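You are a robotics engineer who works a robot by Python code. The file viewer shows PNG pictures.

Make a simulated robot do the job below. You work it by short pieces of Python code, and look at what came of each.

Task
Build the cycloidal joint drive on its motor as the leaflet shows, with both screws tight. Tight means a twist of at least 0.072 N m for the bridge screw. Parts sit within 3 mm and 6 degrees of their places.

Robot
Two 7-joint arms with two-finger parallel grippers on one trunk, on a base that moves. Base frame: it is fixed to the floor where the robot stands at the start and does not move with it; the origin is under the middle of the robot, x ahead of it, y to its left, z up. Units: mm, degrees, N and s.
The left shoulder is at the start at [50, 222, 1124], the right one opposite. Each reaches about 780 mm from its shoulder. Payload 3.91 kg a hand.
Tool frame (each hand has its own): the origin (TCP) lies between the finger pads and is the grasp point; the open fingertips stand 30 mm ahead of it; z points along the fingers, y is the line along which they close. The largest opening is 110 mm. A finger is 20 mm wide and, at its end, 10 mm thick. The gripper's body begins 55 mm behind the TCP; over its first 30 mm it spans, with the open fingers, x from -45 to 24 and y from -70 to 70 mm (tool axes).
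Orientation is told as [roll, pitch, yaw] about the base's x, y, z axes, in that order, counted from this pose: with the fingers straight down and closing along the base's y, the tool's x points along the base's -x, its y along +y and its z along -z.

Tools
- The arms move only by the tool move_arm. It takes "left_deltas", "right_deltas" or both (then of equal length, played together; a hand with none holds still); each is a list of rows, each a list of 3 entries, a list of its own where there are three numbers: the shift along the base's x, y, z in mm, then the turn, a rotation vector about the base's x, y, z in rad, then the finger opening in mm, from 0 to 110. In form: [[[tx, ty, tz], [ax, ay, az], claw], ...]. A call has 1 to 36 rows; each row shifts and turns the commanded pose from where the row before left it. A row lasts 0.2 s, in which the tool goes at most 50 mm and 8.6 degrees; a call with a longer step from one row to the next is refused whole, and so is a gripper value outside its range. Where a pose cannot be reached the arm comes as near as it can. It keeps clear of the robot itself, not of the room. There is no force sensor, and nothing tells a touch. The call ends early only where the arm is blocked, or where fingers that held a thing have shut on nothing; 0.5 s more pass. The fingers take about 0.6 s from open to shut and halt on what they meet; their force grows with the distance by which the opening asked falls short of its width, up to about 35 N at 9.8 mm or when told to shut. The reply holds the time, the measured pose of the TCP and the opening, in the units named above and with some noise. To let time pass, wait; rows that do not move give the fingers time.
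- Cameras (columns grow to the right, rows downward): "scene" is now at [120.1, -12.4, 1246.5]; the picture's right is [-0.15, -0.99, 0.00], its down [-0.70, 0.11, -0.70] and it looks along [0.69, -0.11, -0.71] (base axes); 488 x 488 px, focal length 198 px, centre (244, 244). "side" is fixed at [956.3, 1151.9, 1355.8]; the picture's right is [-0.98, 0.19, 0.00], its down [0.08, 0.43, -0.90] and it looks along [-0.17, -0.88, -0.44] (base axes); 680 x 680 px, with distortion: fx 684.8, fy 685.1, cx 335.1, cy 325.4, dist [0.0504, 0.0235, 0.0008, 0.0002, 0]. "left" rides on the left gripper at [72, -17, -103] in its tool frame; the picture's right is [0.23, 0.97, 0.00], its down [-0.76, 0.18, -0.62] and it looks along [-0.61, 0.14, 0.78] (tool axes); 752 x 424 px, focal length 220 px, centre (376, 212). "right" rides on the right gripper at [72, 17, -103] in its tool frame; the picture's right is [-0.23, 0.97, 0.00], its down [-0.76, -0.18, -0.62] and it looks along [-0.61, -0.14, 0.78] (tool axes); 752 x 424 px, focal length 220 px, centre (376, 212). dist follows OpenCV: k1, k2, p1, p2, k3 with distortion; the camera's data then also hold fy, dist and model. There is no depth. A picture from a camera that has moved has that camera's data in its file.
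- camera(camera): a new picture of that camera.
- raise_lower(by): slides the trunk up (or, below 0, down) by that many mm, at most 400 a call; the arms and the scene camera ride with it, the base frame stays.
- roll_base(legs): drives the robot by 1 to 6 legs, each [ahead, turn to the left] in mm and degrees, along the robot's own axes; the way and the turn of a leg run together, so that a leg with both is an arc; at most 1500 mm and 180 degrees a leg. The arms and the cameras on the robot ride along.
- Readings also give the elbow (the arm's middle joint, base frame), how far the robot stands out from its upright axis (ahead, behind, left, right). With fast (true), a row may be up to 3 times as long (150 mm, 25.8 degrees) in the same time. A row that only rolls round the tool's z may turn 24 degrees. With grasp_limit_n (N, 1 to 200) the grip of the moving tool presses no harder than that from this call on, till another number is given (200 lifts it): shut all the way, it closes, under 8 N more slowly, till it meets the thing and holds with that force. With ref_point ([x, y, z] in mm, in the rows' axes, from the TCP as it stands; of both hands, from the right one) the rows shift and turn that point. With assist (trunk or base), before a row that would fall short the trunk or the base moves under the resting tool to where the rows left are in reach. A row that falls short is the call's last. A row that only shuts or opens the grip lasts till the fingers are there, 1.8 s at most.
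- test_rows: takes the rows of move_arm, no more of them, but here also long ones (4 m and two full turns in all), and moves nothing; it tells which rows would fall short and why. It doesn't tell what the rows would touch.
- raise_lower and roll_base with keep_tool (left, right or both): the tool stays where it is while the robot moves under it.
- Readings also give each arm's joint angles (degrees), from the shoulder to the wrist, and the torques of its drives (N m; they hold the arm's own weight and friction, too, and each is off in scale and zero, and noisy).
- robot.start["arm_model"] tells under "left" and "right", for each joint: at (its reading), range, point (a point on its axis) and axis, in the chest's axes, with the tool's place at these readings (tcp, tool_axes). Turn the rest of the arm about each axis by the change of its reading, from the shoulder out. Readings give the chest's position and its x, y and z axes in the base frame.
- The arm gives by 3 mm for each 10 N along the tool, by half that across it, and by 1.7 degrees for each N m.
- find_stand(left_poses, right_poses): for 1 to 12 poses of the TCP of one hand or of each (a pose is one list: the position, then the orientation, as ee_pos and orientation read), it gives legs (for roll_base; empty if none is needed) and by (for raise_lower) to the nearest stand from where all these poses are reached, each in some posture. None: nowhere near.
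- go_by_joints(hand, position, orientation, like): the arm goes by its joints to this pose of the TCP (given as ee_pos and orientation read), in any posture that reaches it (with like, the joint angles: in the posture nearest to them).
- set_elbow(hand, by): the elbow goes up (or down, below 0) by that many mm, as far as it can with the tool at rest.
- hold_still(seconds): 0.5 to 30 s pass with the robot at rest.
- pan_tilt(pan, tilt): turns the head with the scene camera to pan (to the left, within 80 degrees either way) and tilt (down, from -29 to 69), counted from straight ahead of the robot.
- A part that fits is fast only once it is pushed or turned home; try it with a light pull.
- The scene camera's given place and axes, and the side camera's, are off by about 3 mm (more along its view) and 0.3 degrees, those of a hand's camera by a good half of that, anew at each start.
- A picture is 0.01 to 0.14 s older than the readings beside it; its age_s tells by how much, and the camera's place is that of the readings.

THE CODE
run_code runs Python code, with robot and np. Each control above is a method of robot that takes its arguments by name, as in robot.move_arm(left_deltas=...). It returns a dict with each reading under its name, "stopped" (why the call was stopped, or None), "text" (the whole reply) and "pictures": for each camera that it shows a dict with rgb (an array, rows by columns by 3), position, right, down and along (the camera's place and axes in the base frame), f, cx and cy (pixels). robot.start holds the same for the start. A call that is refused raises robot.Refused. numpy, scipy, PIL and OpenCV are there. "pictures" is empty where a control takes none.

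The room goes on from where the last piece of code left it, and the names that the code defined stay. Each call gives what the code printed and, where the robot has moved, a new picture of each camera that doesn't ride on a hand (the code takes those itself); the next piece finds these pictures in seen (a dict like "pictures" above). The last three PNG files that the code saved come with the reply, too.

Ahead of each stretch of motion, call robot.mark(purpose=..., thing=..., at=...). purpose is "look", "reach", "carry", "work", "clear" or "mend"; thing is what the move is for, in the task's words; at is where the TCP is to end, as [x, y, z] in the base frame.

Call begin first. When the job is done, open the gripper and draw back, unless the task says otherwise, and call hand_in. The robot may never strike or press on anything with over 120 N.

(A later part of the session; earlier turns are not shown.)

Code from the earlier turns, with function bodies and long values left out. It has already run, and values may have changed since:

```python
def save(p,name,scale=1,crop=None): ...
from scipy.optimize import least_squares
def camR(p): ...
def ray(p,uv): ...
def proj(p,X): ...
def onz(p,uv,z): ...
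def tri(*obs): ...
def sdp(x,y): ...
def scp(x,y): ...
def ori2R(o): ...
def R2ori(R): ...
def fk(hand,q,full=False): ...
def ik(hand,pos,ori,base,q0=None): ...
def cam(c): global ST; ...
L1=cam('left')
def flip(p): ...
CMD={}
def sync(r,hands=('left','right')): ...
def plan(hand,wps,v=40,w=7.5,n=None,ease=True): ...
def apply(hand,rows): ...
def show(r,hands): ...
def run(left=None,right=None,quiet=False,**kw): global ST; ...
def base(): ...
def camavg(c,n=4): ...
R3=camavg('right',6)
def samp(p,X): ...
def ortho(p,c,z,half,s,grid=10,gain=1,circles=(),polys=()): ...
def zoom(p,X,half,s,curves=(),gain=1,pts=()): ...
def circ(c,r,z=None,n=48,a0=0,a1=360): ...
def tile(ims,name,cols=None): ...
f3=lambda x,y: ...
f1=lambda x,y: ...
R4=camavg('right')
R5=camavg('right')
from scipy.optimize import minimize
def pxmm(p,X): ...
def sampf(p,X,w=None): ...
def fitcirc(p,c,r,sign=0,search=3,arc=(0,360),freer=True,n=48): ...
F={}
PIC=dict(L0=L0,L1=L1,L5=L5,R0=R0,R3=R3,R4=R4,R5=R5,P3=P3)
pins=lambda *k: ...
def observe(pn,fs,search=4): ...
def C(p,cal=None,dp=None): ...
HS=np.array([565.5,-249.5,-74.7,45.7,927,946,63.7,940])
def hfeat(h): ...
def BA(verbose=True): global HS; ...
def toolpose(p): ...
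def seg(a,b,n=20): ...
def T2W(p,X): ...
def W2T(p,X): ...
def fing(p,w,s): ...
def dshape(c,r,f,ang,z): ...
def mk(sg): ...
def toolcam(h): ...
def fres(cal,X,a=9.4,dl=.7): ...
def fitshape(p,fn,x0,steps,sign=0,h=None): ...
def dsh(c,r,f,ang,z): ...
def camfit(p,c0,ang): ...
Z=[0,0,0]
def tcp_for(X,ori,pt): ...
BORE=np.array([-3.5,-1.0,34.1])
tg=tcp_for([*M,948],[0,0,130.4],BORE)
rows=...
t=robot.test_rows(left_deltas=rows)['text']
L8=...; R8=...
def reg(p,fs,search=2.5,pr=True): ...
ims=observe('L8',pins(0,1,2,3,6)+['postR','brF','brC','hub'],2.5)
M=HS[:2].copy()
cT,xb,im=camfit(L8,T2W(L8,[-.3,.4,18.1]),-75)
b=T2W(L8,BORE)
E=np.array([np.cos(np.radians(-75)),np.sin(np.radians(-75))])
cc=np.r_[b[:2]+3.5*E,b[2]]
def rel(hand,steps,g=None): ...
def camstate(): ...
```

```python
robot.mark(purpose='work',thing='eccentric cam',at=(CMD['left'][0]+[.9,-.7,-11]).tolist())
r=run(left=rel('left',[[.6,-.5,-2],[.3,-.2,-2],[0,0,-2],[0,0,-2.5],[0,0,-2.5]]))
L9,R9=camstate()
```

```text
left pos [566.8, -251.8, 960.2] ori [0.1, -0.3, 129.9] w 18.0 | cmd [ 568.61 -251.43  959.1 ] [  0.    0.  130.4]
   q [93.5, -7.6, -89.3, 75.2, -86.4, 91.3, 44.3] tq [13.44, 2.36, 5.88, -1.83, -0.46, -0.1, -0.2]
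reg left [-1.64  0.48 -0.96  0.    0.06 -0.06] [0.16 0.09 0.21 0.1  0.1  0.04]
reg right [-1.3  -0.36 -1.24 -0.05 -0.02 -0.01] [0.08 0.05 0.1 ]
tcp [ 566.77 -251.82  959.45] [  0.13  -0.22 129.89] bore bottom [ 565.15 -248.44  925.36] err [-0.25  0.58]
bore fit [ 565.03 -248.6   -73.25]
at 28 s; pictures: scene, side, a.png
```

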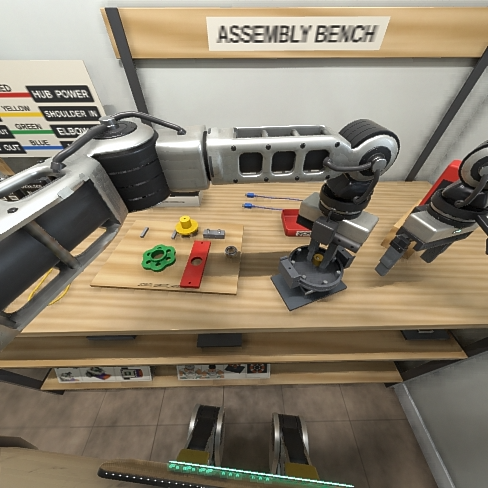

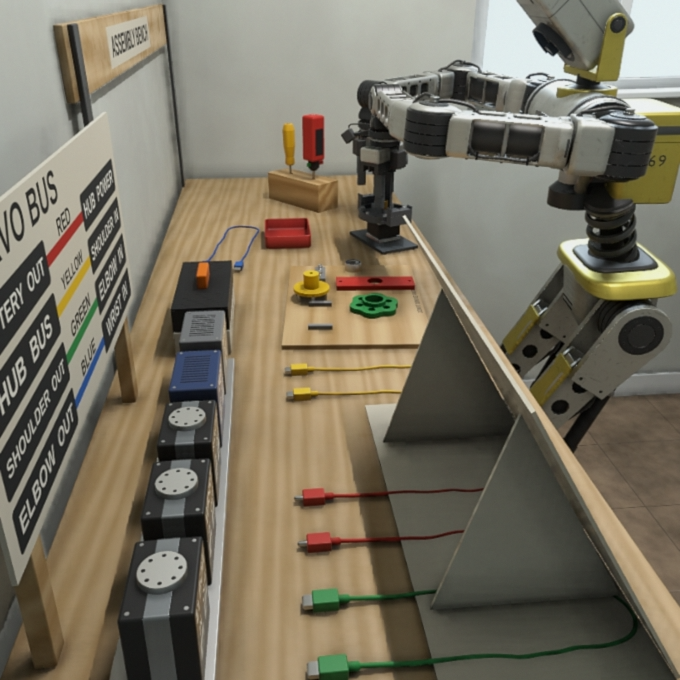

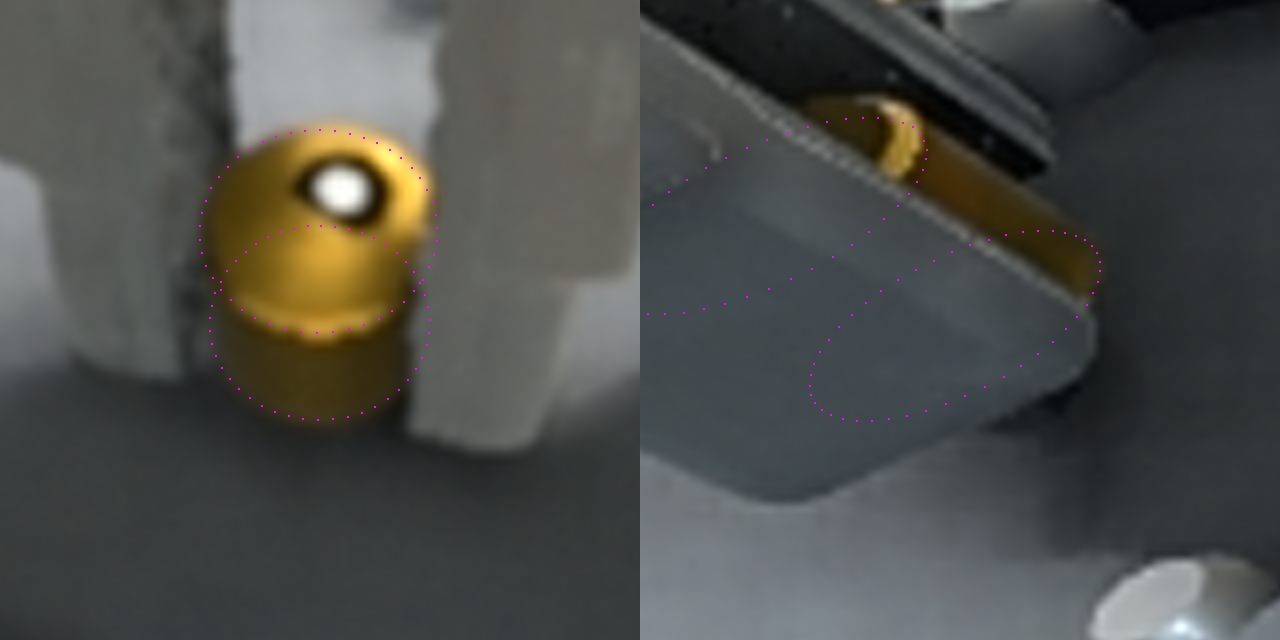

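```python
robot.mark(purpose='work',thing='eccentric cam',at=[566.8,-251.8,949])
r=run(left=rel('left',[[0,-.1,-3.5],[0,-.1,-3.5],[0,0,-3],[0,0,-3],[0,0,-2.5]]))
L9,R9=camstate()
```

```text
left pos [569.3, -251.8, 948.5] ori [0.0, 0.0, 129.8] w 18.0 | cmd [ 568.61 -251.63  943.6 ] [  0.    0.  130.4]
   q [92.5, -7.6, -90.2, 75.4, -87.3, 90.2, 44.4] tq [10.49, 2.17, 3.67, -1.9, -0.57, -0.5, -0.2]
reg left [-0.53  0.62 -0.36  0.03  0.04 -0.03] [0.08 0.04 0.15 0.13 0.03 0.02]
reg right [-0.56  1.2  -1.21 -0.03  0.   -0.04] [0.04 0.07 0.48]
tcp [ 566.59 -251.82  949.11] [  0.03   0.03 129.89] bore bottom [ 565.11 -248.52  915.01] err [-0.29  0.5 ]
bore fit [ 565.78 -248.4   -75.67]
at 29 s; pictures: scene, side, a.png
```

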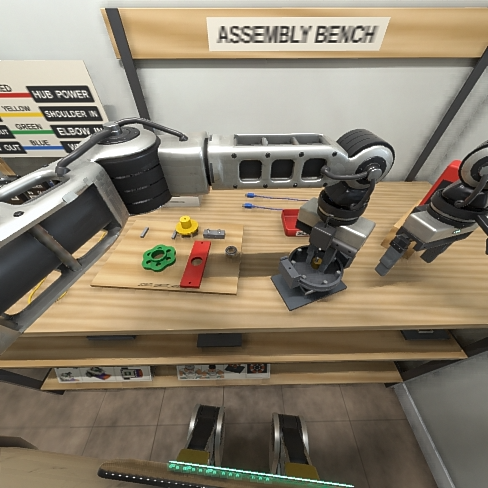

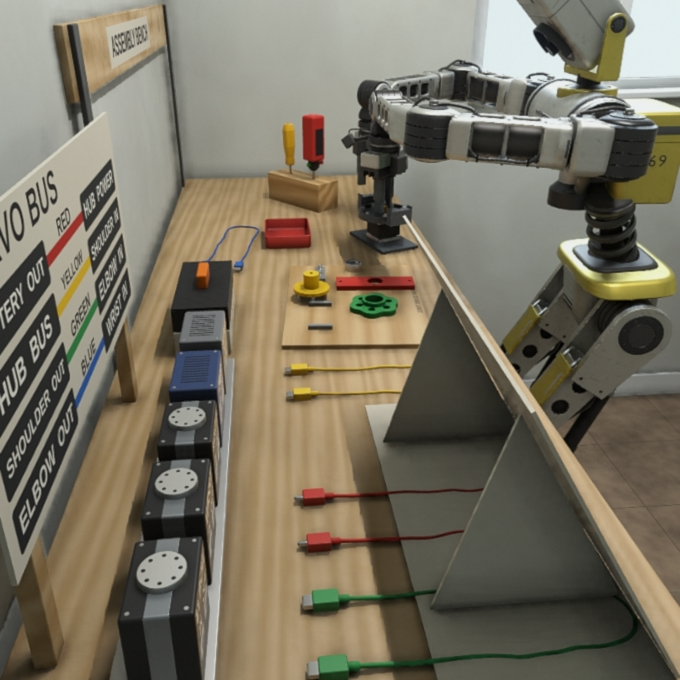

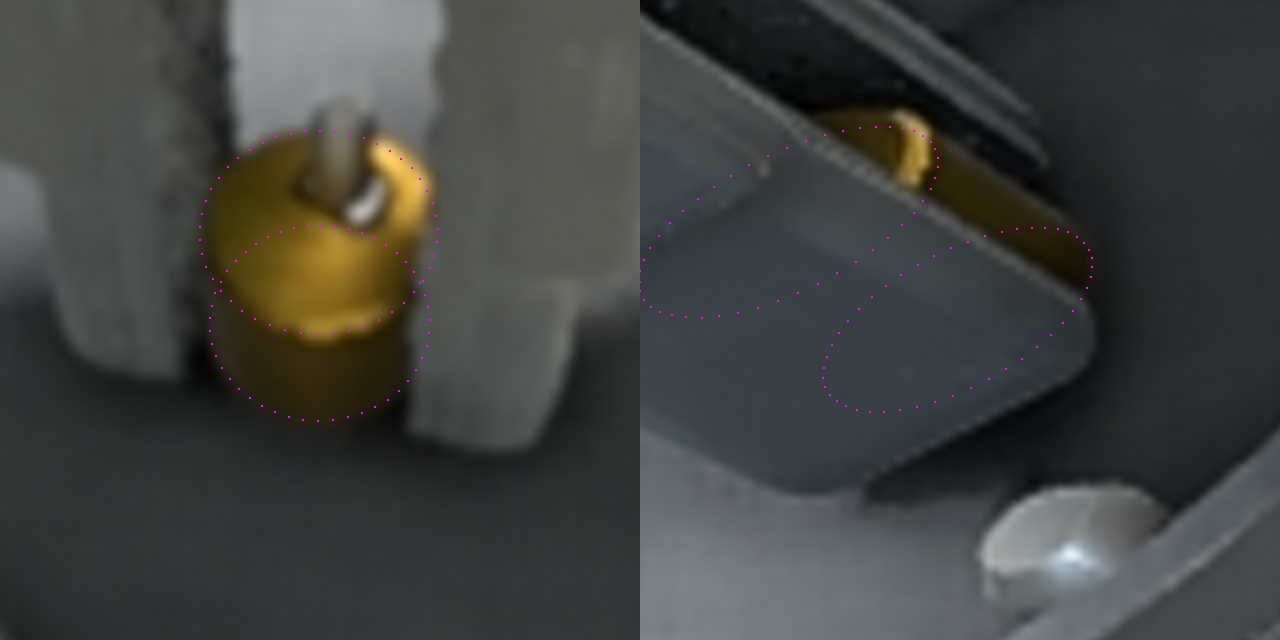

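```python
robot.mark(purpose='work',thing='eccentric cam',at=[566.8,-251.8,951])
r=run(left=rel('left',[[-.5,0,4],[-.5,0,3],[0,0,1.5]]))
L9,R9=camstate()
```

```text
left pos [567.1, -251.2, 953.1] ori [0.0, -0.1, 129.9] w 18.0 | cmd [ 567.61 -251.63  952.1 ] [  0.    0.  130.4]
   q [92.9, -7.5, -89.9, 75.6, -87.0, 90.5, 44.5] tq [14.3, 1.65, 6.7, -1.17, 0.08, 0.01, -0.18]
reg left [-1.67  0.33  0.05  0.02  0.04  0.07] [0.14 0.07 0.15 0.13 0.06 0.04]
reg right [ 0.52  0.42 -1.43 -0.04  0.   -0.01] [0.02 0.03 0.04]
tcp [ 566.69 -251.82  951.96] [  0.08  -0.14 129.88] bore bottom [ 565.12 -248.46  917.86] err [-0.27  0.56]
bore fit [ 565.37 -248.39  -72.03]
at 30 s; pictures: scene, side, a.png
```

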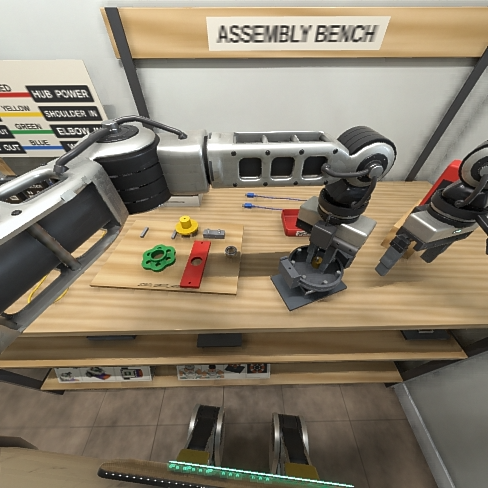

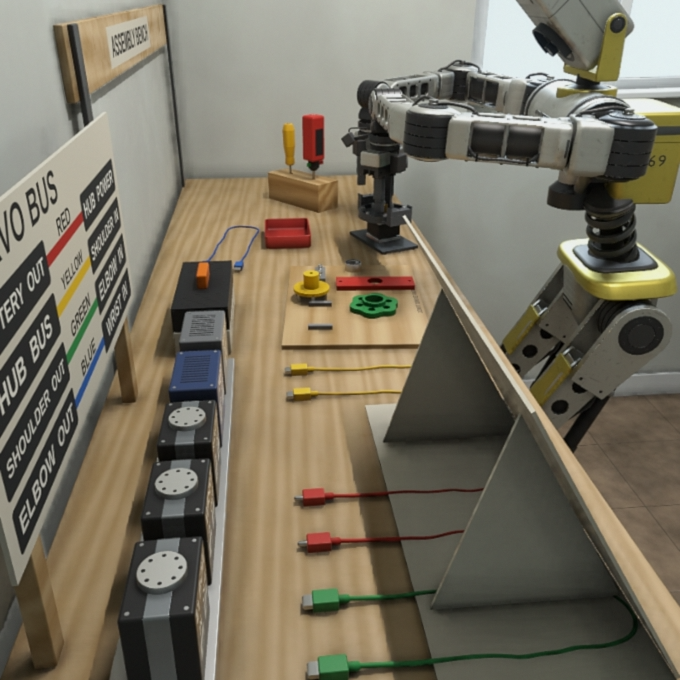

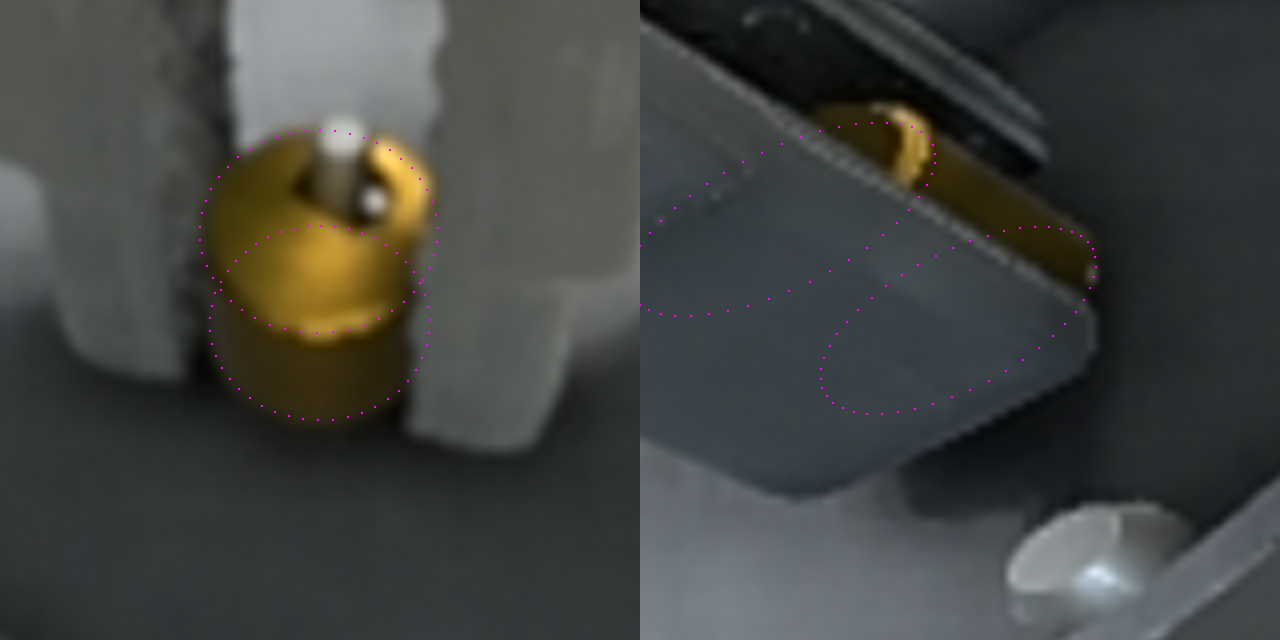

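```python
robot.mark(purpose='work',thing='eccentric cam',at=[566.8,-251.8,949])
r=run(left=rel('left',[[0,0,5],[0,0,7],[0,0,4],[.6,0,-3],[.3,0,-4],[0,0,-5],[0,0,-4],[0,0,-3],[0,0,-3],[0,0,-3],[0,0,-3]]))
L9,R9=camstate()
r=run(left=rel('left',[[-.5,0,4],[-.4,0,4],[0,0,2.4]]))
L9,R9=camstate()
```

```text
left pos [565.7, -252.1, 947.5] ori [0.2, 0.2, 130.0] w 17.9 | cmd [ 568.51 -251.63  940.1 ] [  0.    0.  130.4]
   q [92.4, -7.4, -90.3, 75.7, -87.5, 89.8, 44.5] tq [7.78, 2.16, 1.26, -1.4, -0.36, -0.41, -0.21]
reg left [-1.37 -0.05  1.    0.    0.08 -0.12] [0.14 0.09 0.28 0.1  0.14 0.07]
reg right [ 0.31  1.1  -0.69 -0.02  0.04 -0.07] [0.07 0.05 0.53]
tcp [ 566.11 -251.96  948.37] [  0.12   0.29 129.89] bore bottom [ 564.69 -248.81  914.25] err [-0.71  0.21]
bore fit [ 565.23 -248.28  -79.74]
left pos [566.2, -252.1, 950.6] ori [0.3, -0.1, 129.9] w 17.9 | cmd [ 567.61 -251.63  950.5 ] [  0.    0.  130.4]
   q [92.7, -7.4, -90.1, 75.8, -87.1, 90.2, 44.6] tq [14.12, 2.65, 6.3, -1.44, 0.04, 0.43, -0.22]
reg left [-1.16 -1.1  -0.05 -0.02  0.05 -0.05] [0.11 0.04 0.22 0.1  0.07 0.05]
reg right [-0.18  0.95 -0.97 -0.04  0.03 -0.03] [0.05 0.04 0.1 ]
tcp [ 566.21 -252.02  950.27] [  0.15  -0.06 129.85] bore bottom [ 564.64 -248.72  916.17] err [-0.75  0.3 ]
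bore fit [ 563.34 -248.35  -85.29]
at 33 s; pictures: scene, side, a.png
```

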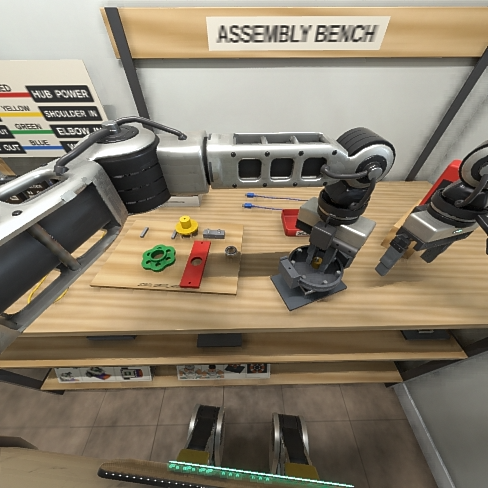

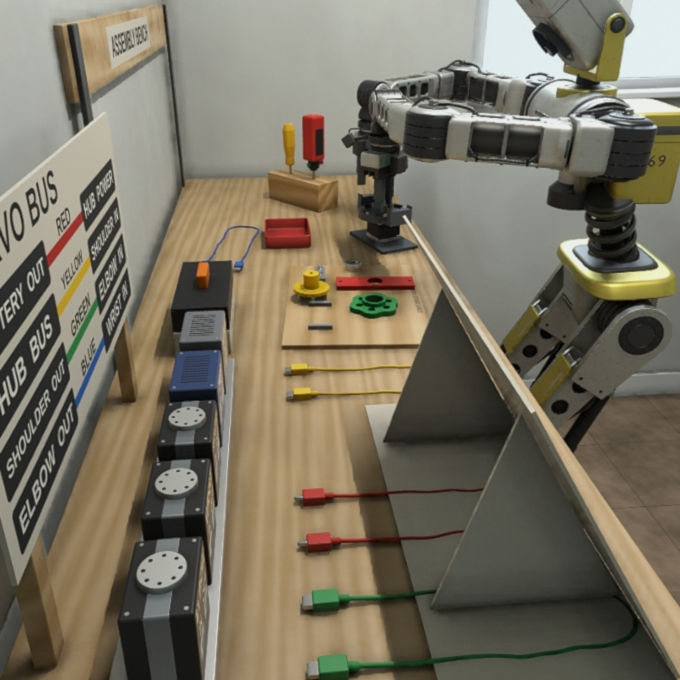

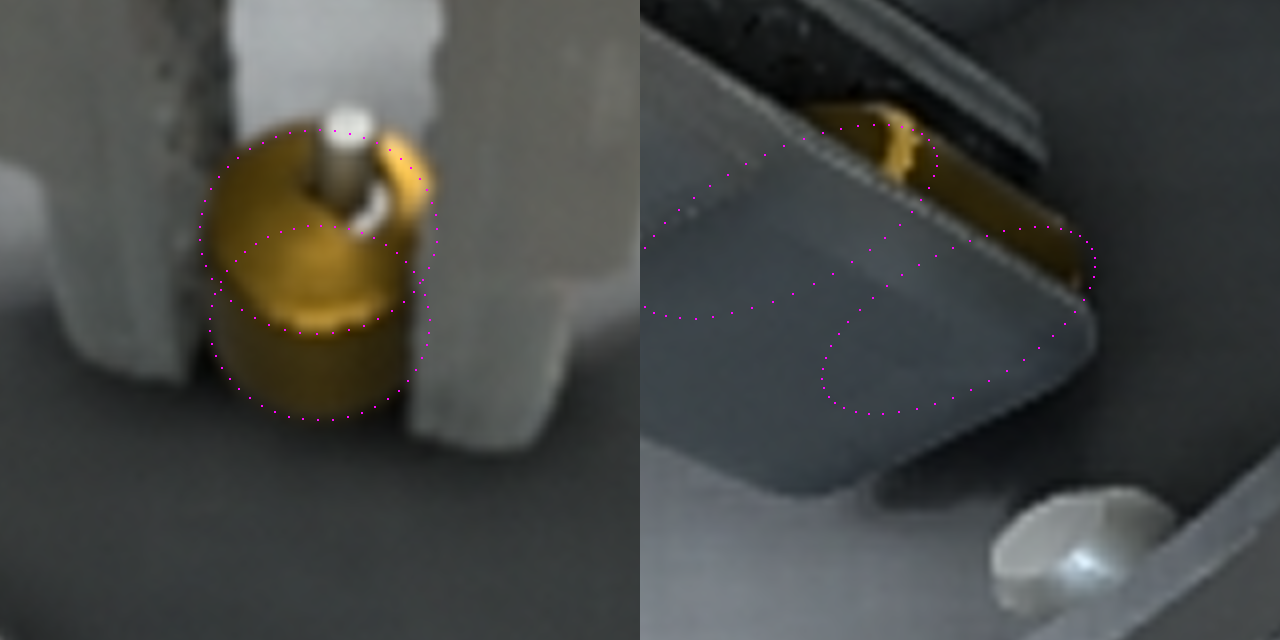

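```python
robot.mark(purpose='work',thing='eccentric cam',at=[566.5,-251.8,948.5])
r=run(left=rel('left',[[.4,0,-2],[.2,0,-1.8]])+[[Z,Z,30]],quiet=True)
robot.mark(purpose='reach',thing='bearing',at=[672,-77,925])
c=CMD['left'][0]
rows=plan('left',[(c+[0,0,40],[0,0,128],34),([610,-175,1000],[0,0,112],50),([672,-77,925],[0,0,90],50)],v=35)
r=run(left=rows)
L10=camavg('left');R10=camavg('right');reg(R10,pins(1,2,5,6))
cc=np.r_[M+3.5*E,914.7]
save(flip(L10),'a.png',2)
tile([zoom(R10,cc+[0,0,10],40,8,[circ(cc,9.7),circ(cc,9.7,cc[2]+15)]),ortho(L10,[672,-77],873.5,20,16,5),ortho(L8,[672,-77],873.5,20,16,5),ortho(R4,[672,-77],873.5,20,16,5)],'b.png',2)
```

```text
left pos [671.0, -76.6, 926.5] ori [-0.3, 0.1, 89.8] w 50.3 | cmd [672. -77. 925.] [ 0. -0. 90.]
   q [88.7, 24.6, -89.8, 91.1, -91.4, 89.6, -12.3] tq [13.93, 1.48, 6.42, -0.62, 0.03, -0.17, -0.15]
reg right [-0.29  0.71 -0.96 -0.01 -0.03 -0.05] [0.1  0.22 0.04 0.06]
at 37 s; pictures: scene, side, a.png, b.png
```

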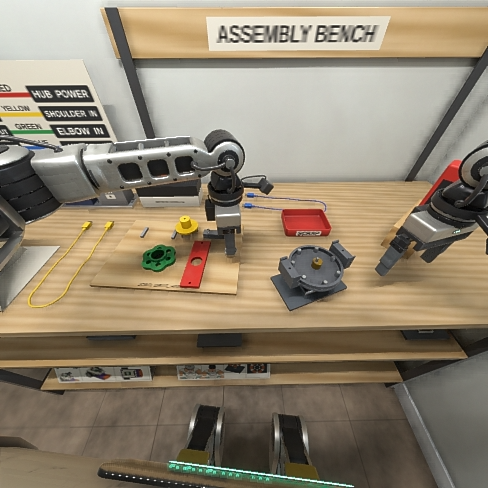

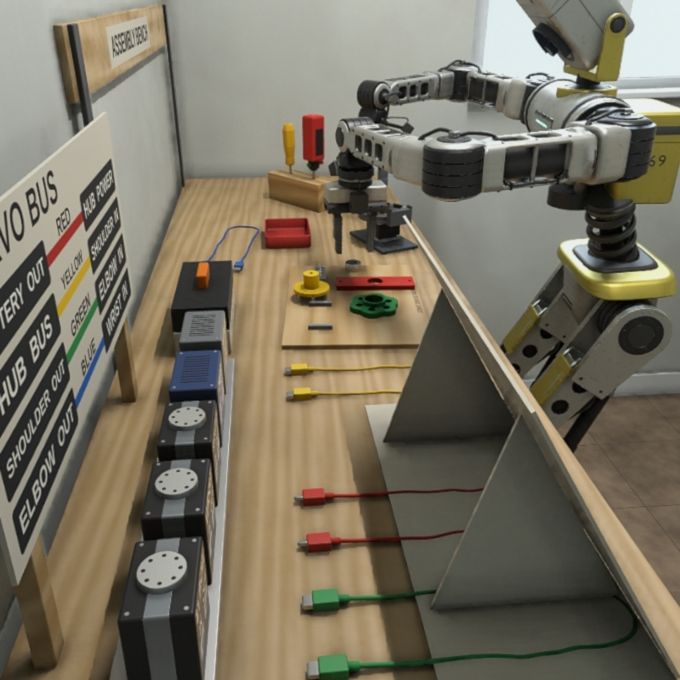

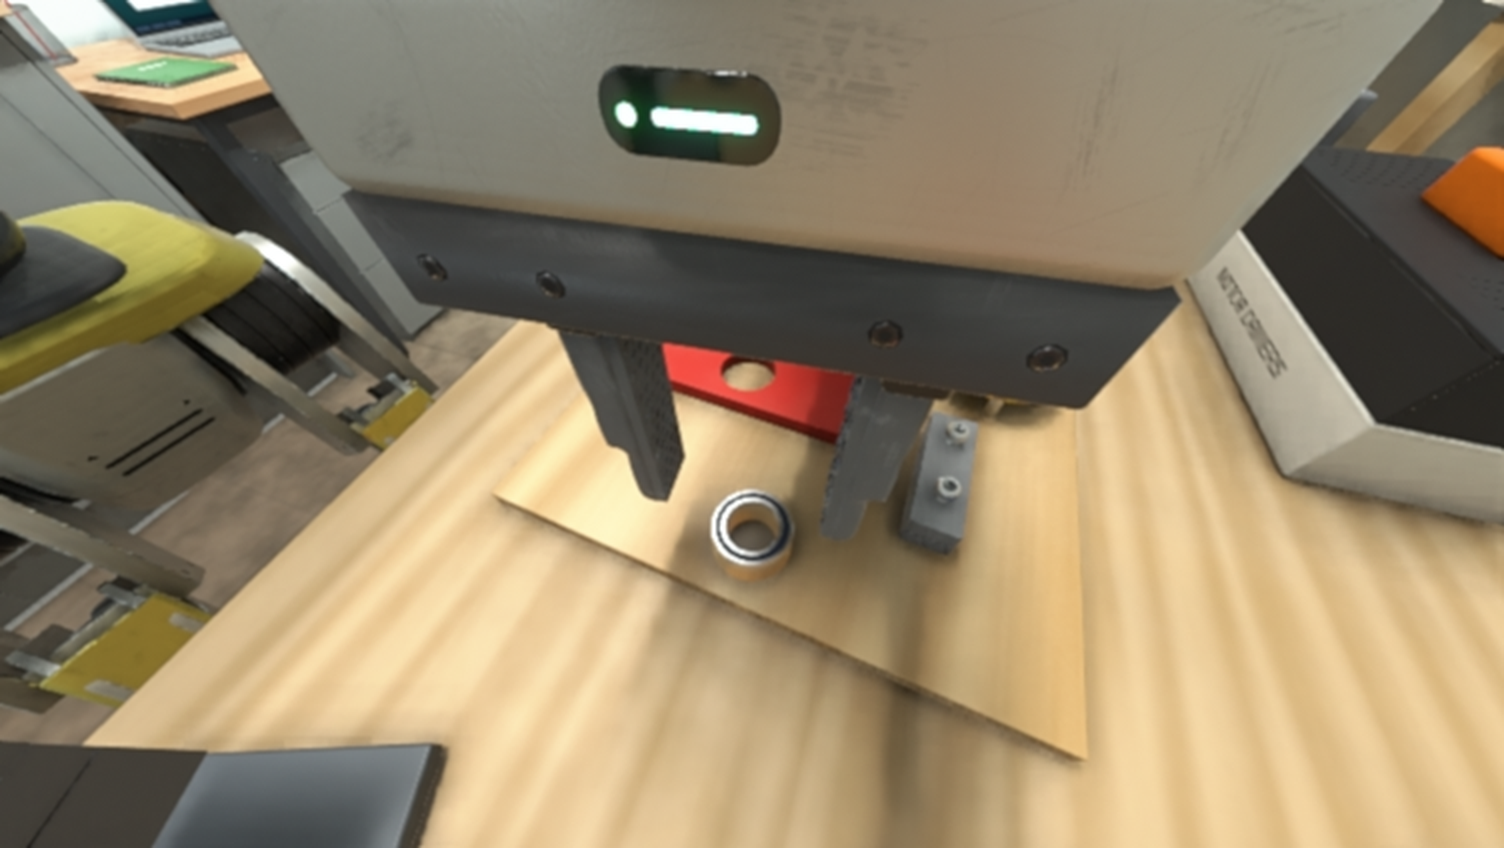

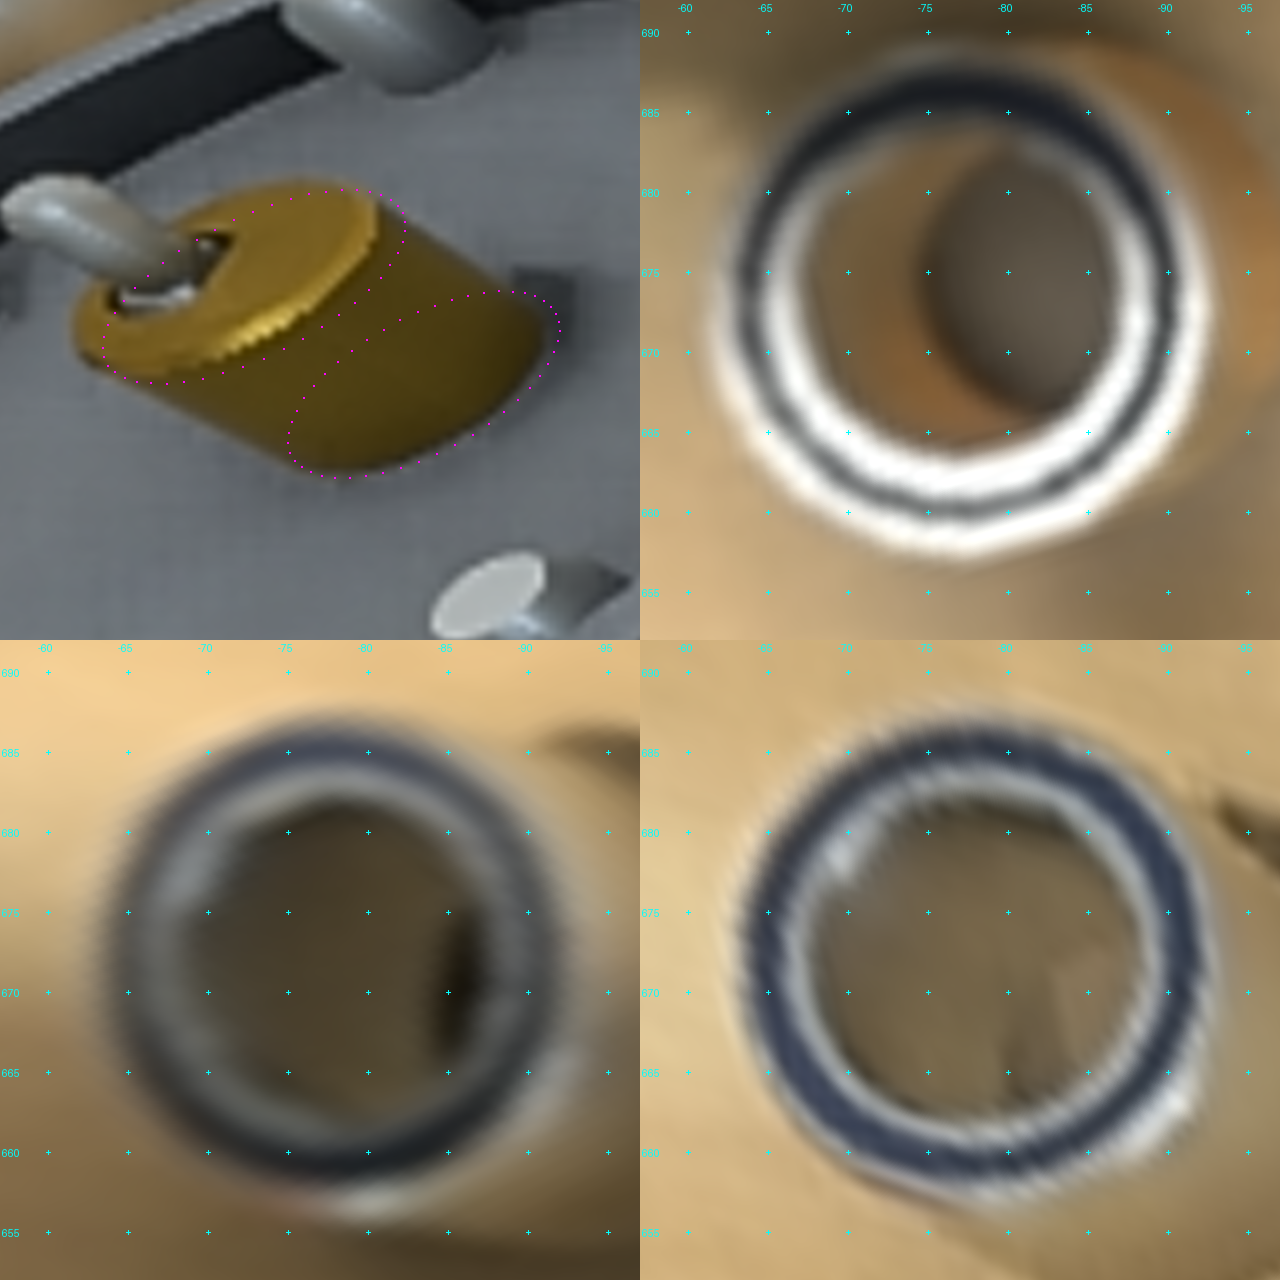

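```python
def fitring(p,c,r=13.05,arc=None,n=72):
    c=np.array(c,float);t=np.radians(np.linspace(0,360,n,endpoint=False) if arc is None else arc);U=np.stack([np.cos(t),np.sin(t),0*t],-1)
    def f(k):
        cc=c+[k[0],k[1],0];g=lambda rr:np.log(sampf(p,cc+U*(rr+k[2]))[...,:2].mean(-1).clip(1)+15)
        return (g(r)-.5*g(r-1.7)-.5*g(r+1.7)).mean()
    gs=[[a,b,0] for a in np.arange(-2,2.1,.5) for b in np.arange(-2,2.1,.5)];k0=np.array(min(gs,key=f))
    s=minimize(f,k0,method='Nelder-Mead',options=dict(initial_simplex=np.vstack([k0,k0+.3*np.eye(3)]),xatol=.005,fatol=1e-6))
    return c+[s.x[0],s.x[1],0],r+s.x[2]
ob=[]
for q_ in (L8,R4,R3,L1,R5,L10):
    c,rr_=fitring(q_,[672.5,-77.5,873.5]);print(c,rr_);ob.append((C(q_),proj(C(q_),c)))
BG,e=tri(*ob[:-1]);print(BG,e)
P10=camavg('scene',6);reg(P10,pins(1,2,3,4,5,6)+['postL','postR'])
def cyl(c,r,z0,z1,p,top=True):
    o=C(p)['position'];a=np.degrees(np.arctan2(o[1]-c[1],o[0]-c[0]));d=np.degrees(np.arccos(r/np.hypot(o[1]-c[1],o[0]-c[0])))
    B=circ(c,r,z0,24,a-d,a+d);L_=[B,seg(B[0],B[0]+[0,0,z1-z0],10),seg(B[-1],B[-1]+[0,0,z1-z0],10)]
    if top: L_.append(circ(c,r,z1,24,a-d,a+d))
    P_=np.vstack(L_);N_=P_-np.r_[c[:2],0];N_[:,2]=0;return P_,N_/r
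for zb in (914.7,915.2,915.7):
    x,s=fitshape(R10,lambda x:cyl(x[:2],x[2],zb,zb+x[3],R10),[*(cc[:2]+np.array([.45,.9])*1.5*(915.6-zb)),9.7,15.3],[.3,.3,.2,.3]);print(zb,x,s,x[:2]-M)
tile([zoom(R10,cc+[0,0,10],40,8,[cyl(x[:2],x[2],zb,zb+x[3],R10)[0],dshape(M,3.8,2.8,-75,931.7)]),zoom(P10,cc+[0,0,10],16,20,[circ(cc,9.7,915.7),circ(cc,9.7,931)])],'a.png')
```

```text
[672.15 -77.88 873.5 ] 13.059996236706278
[672.27 -77.88 873.5 ] 13.040879295612134
[672.35 -77.84 873.5 ] 13.03557618047188
[672.27 -78.01 873.5 ] 13.079856196901819
[672.37 -77.67 873.5 ] 13.151204425509405
[673.23 -76.88 873.5 ] 13.053419178435405
[672.19 -78.   873.67] [[-0.1, -0.0], [0.0, 0.0], [-0.0, -0.0], [0.0, -0.0], [0.0, 0.0]]
reg scene [-0.    0.04 -0.13  0.02 -0.   -0.02] [0.26 0.02 0.09 0.08 0.11 0.29 0.09 0.15]
914.7 [ 566.19 -251.55    9.51   16.19] 5.863257537909677 [ 0.79 -2.53]
915.2 [ 565.83 -252.23    9.47   16.13] 5.863159800174539 [ 0.44 -3.21]
915.7 [ 565.48 -252.91    9.43   16.07] 5.863061455505482 [ 0.09 -3.89]
at 37 s; pictures: a.png
```

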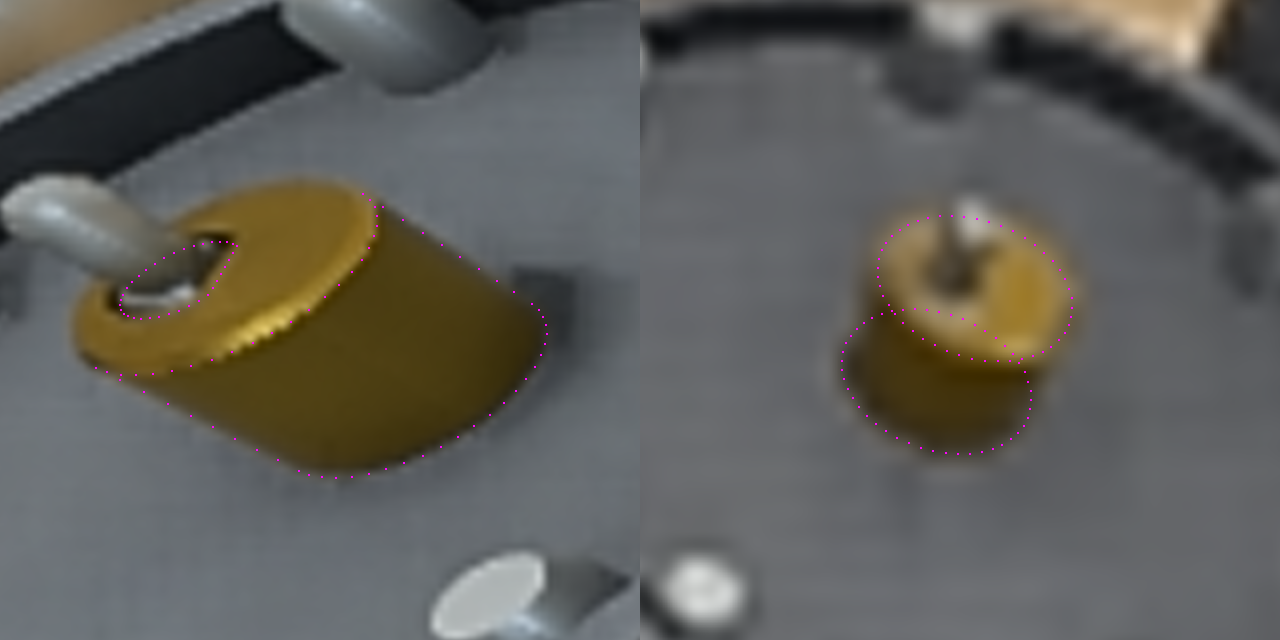

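```python
CC=M+np.array([.75,-2.8])
t0=toolpose(L10)[0]+np.r_[BG[:2]-np.array([673.23,-76.88]),0];err=t0-CMD['left'][0];print('err',err)
robot.mark(purpose='reach',thing='bearing',at=[672.2,-78,891])
tg=np.r_[BG[:2]-err[:2],890.3]
r=run(left=plan('left',[(tg,[0,0,84],46)],v=14))
L11=camavg('left',3);c,rr_=fitring(L11,T2W(L11,[0,0,17.4]));print('before',W2T(L11,c),rr_,toolpose(L11)[0])
r=run(left=[[Z,Z,0]])
L11=camavg('left',3);c,rr_=fitring(L11,T2W(L11,[0,0,17.4]));BT=W2T(L11,c);print('after',BT,rr_,toolpose(L11)[0])
tile([ortho(L11,c,c[2],22,14,5,circles=[(*c[:2],rr_)])],'a.png')
```

```text
err [-1.34 -0.45  2.05]
left pos [672.5, -78.8, 891.4] ori [0.1, -0.1, 84.0] w 47.0 | cmd [673.53 -77.55 890.3 ] [ 0.  0. 84.]
   q [85.4, 24.0, -91.8, 89.6, -94.1, 86.4, -18.7] tq [13.92, 0.59, 6.45, -0.95, 0.07, -0.19, -0.16]
before [-0.41 -0.31 17.4 ] 12.997820247140616 [671.49 -79.3  892.19]
left pos [672.5, -78.9, 891.2] ori [0.1, -0.1, 84.0] w 30.5 | cmd [673.53 -77.55 890.3 ] [ 0.  0. 84.]
   q [85.4, 24.0, -91.8, 89.6, -94.2, 86.4, -18.7] tq [14.43, 0.92, 6.64, -0.64, 0.13, -0.11, -0.18]
after [-0.73  0.23 17.4 ] 13.052951403368054 [671.57 -79.39 891.9 ]
at 39 s; pictures: scene, side, a.png
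```

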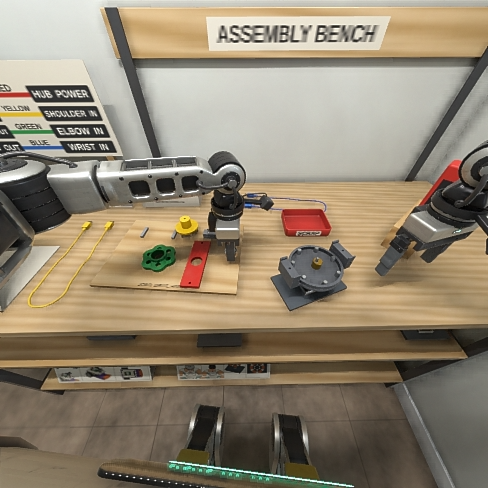

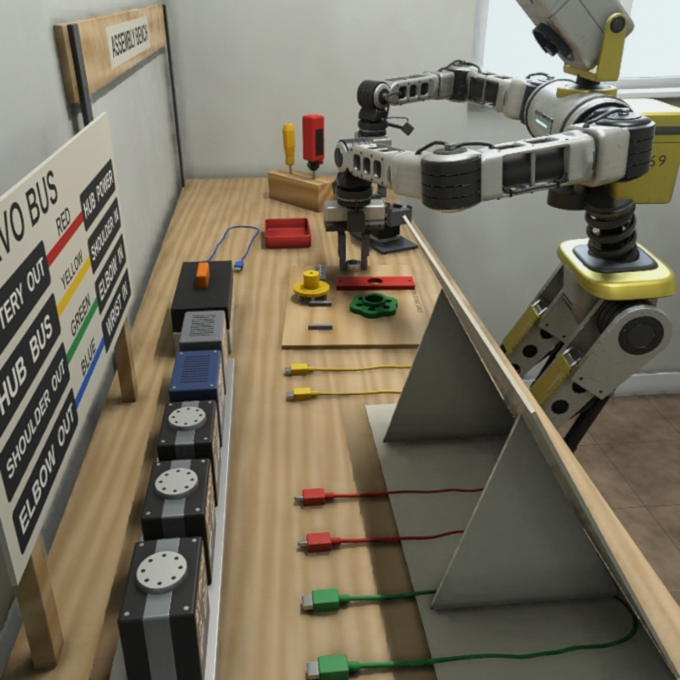

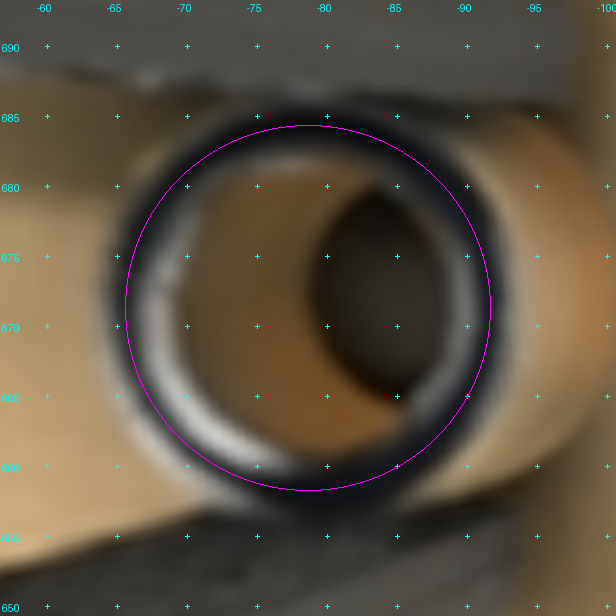

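```python
BB=np.array([-.85,.2,34.8]);FF=np.array([1.7,.6,-.8])
tg=tcp_for([*CC,936.5],[0,0,55],BB)+FF
c=CMD['left'][0]
robot.mark(purpose='carry',thing='bearing',at=tg.tolist())
rows=plan('left',[(c+[-2,-3,45],[0,0,82],None),([625,-160,1003],[0,0,68],None),(tg+[0,0,20],[0,0,55],None)],v=35)
rows+=rel('left',[[0,0,-9],[0,0,-7],[0,0,-4]])
r=run(left=rows)
def brgstate(fl=pins(0,1,3,4,5,6),fr=pins(5,6)):
    L=camavg('left',3);R=camavg('right',3);reg(L,fl)
    b=T2W(L,BB);print('tcp',toolpose(L)[0],R2ori(toolpose(L)[1]),'bottom',b,'err',b[:2]-CC)
    fixR(R,fr)
    c1,r1=fitring(L,T2W(L,BB-[0,0,17]));c2,r2=fitring(R,c1);print('ring L',c1,r1,'R',c2,r2)
    cv=[circ(b,15.7),circ(c1,13.05)]
    tile([zoom(L,b,45,7,cv,1.3),zoom(R,b+[0,0,4],63,5,cv,1.3)],'a.png');return L,R
def fixR(R,fs):
    # the right hand has not moved: start from its last well-registered pose
    for k in ('position','right','down','along'): R[k]=R10[k]
    R['dp']=R10['dp'].copy();uv=[];X=np.array([F[f_][0] for f_ in fs])
    for f_ in fs: uv.append(proj(C(R),fitcirc(R,F[f_][0],F[f_][1],F[f_][2],1.5)[0]))
    uv=np.array(uv)
    d=least_squares(lambda d:np.r_[(proj(C(R,None,R10['dp']+d),X)-uv).ravel()/.15,d/[.3,.3,.3,.03,.03,.03]],np.zeros(6),loss='soft_l1').x
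    R['dp']=R10['dp']+d;print('fixR',d,np.linalg.norm(proj(C(R),X)-uv,axis=1))
L12,R12=brgstate()
save(flip(L12),'b.png',2)
```

```text
left pos [566.7, -252.8, 970.8] ori [0.0, 0.2, 54.9] w 30.5 | cmd [ 567.52 -252.03  970.5 ] [-0.  0. 55.]
   q [93.4, -7.5, -87.0, 75.4, -87.2, 93.1, -30.5] tq [13.41, 1.52, 6.35, -1.15, 0.1, -0.15, -0.17]
reg left [-1.08  0.21  0.01  0.03  0.02 -0.  ] [0.08 0.06 0.11 0.55 0.12 0.04]
tcp [ 566.3  -252.18  970.09] [ 0.    0.18 54.82] bottom [ 566.56 -251.45  935.29] err [0.42 0.37]
fixR [ 0.04  0.05 -0.05 -0.   -0.   -0.  ] [0.04 0.05]
ring L [ 566.6  -251.28  952.29] 13.065104897696912 R [ 567.49 -249.9   952.29] 13.051488946912823
at 42 s; pictures: scene, side, a.png, b.png
```

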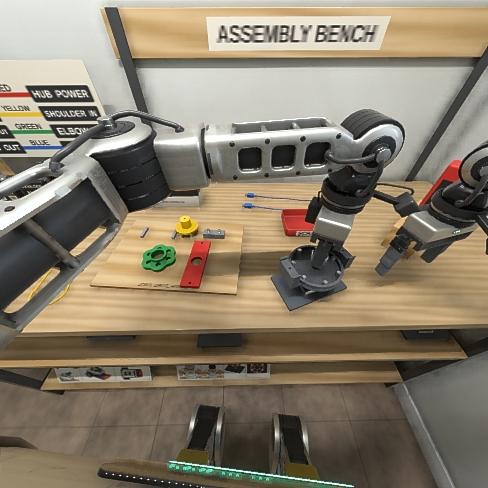

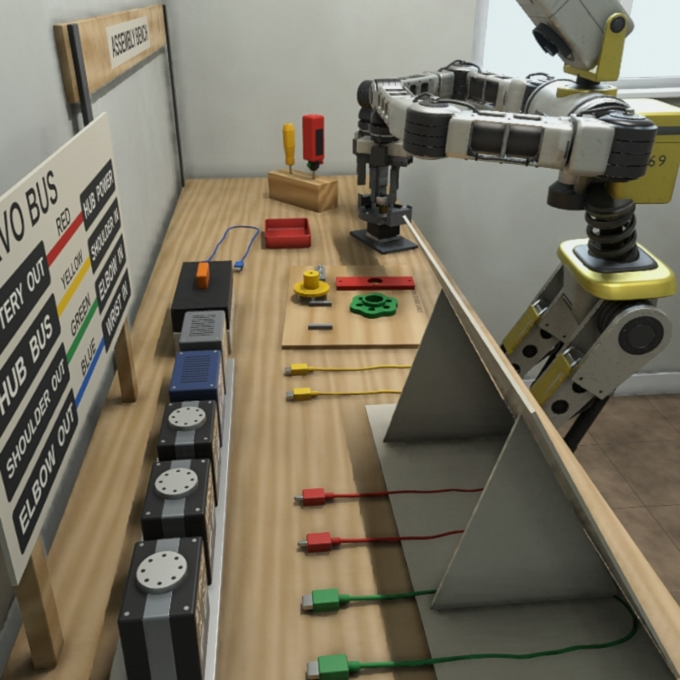

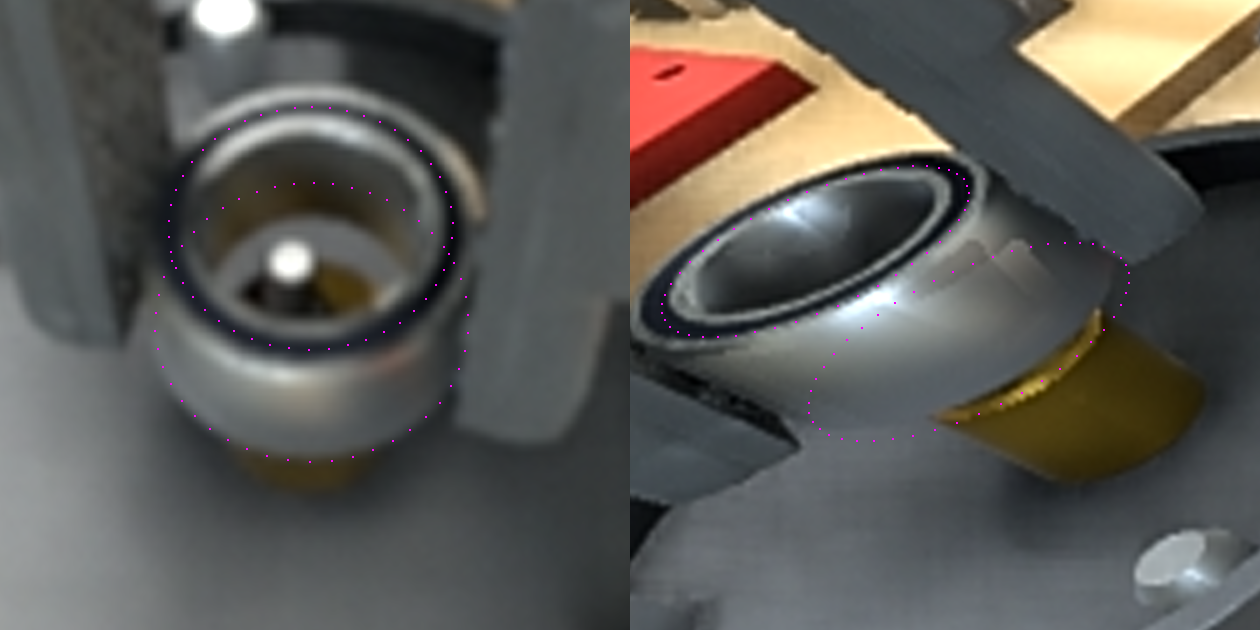

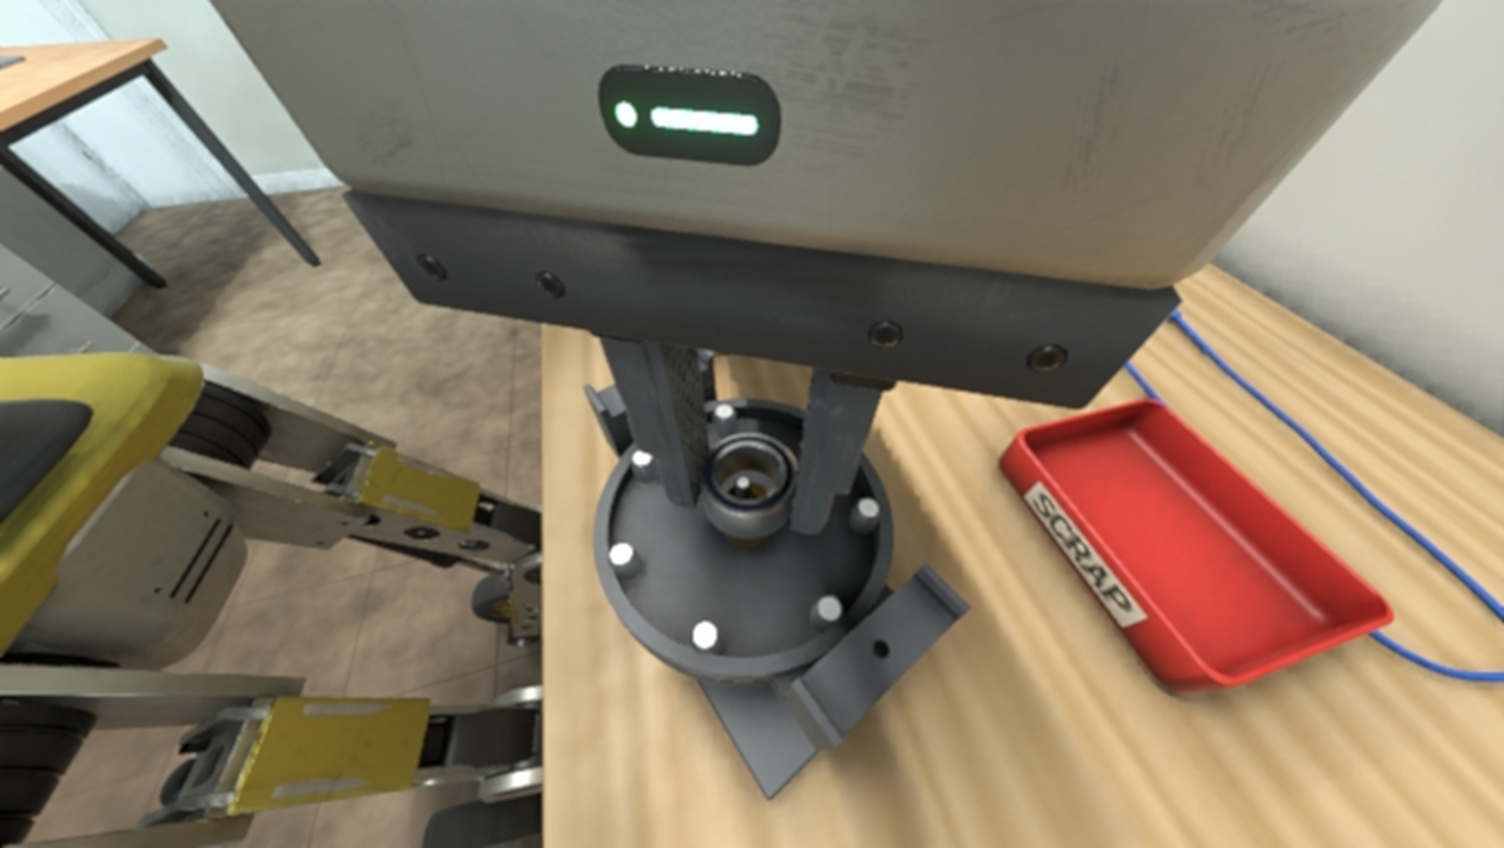

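```python
BB=np.array([-.3,.2,33.9])
robot.mark(purpose='work',thing='bearing',at=[566.3,-252.2,948.6])
r=run(left=rel('left',[[-.1,0,-2.5],[-.1,0,-2.5],[0,0,-2.5],[0,0,-2.5]]))
dz=r['left_ee_pos'][2]-CMD['left'][0][2];print(dz)
if dz<2.5:
    r=run(left=rel('left',[[0,0,-4],[0,0,-4],[0,0,-3.5],[0,0,-2.5],[0,0,-2]]))
L12,R12=brgstate(pins(0,1,5,6)+['postR'])
```

```text
left pos [566.8, -252.3, 961.3] ori [0.0, 0.2, 54.9] w 30.5 | cmd [ 567.32 -252.03  960.5 ] [-0.  0. 55.]
   q [92.6, -7.4, -87.8, 75.6, -87.9, 92.3, -30.5] tq [13.43, 1.86, 6.44, -0.88, 0.08, -0.17, -0.17]
0.7999999999999545
left pos [566.5, -252.0, 948.5] ori [-0.1, 0.1, 54.9] w 30.5 | cmd [ 567.32 -252.03  944.5 ] [-0.  0. 55.]
   q [91.3, -7.5, -88.9, 75.9, -89.0, 91.0, -30.2] tq [10.91, 1.45, 4.04, -0.59, 0.08, -0.26, -0.18]
reg left [-0.34  0.64 -0.38 -0.03 -0.    0.02] [0.13 0.23 0.07 0.03 0.12]
tcp [ 565.4  -252.22  947.42] [-0.03  0.23 54.92] bottom [ 565.35 -251.98  913.52] err [-0.79 -0.16]
fixR [-0.15  0.32  0.1   0.01  0.    0.  ] [0.05 0.08]
ring L [ 565.49 -251.86  930.52] 12.962095639269126 R [ 565.68 -251.56  930.52] 12.953591733123552
at 44 s; pictures: scene, side, a.png
```

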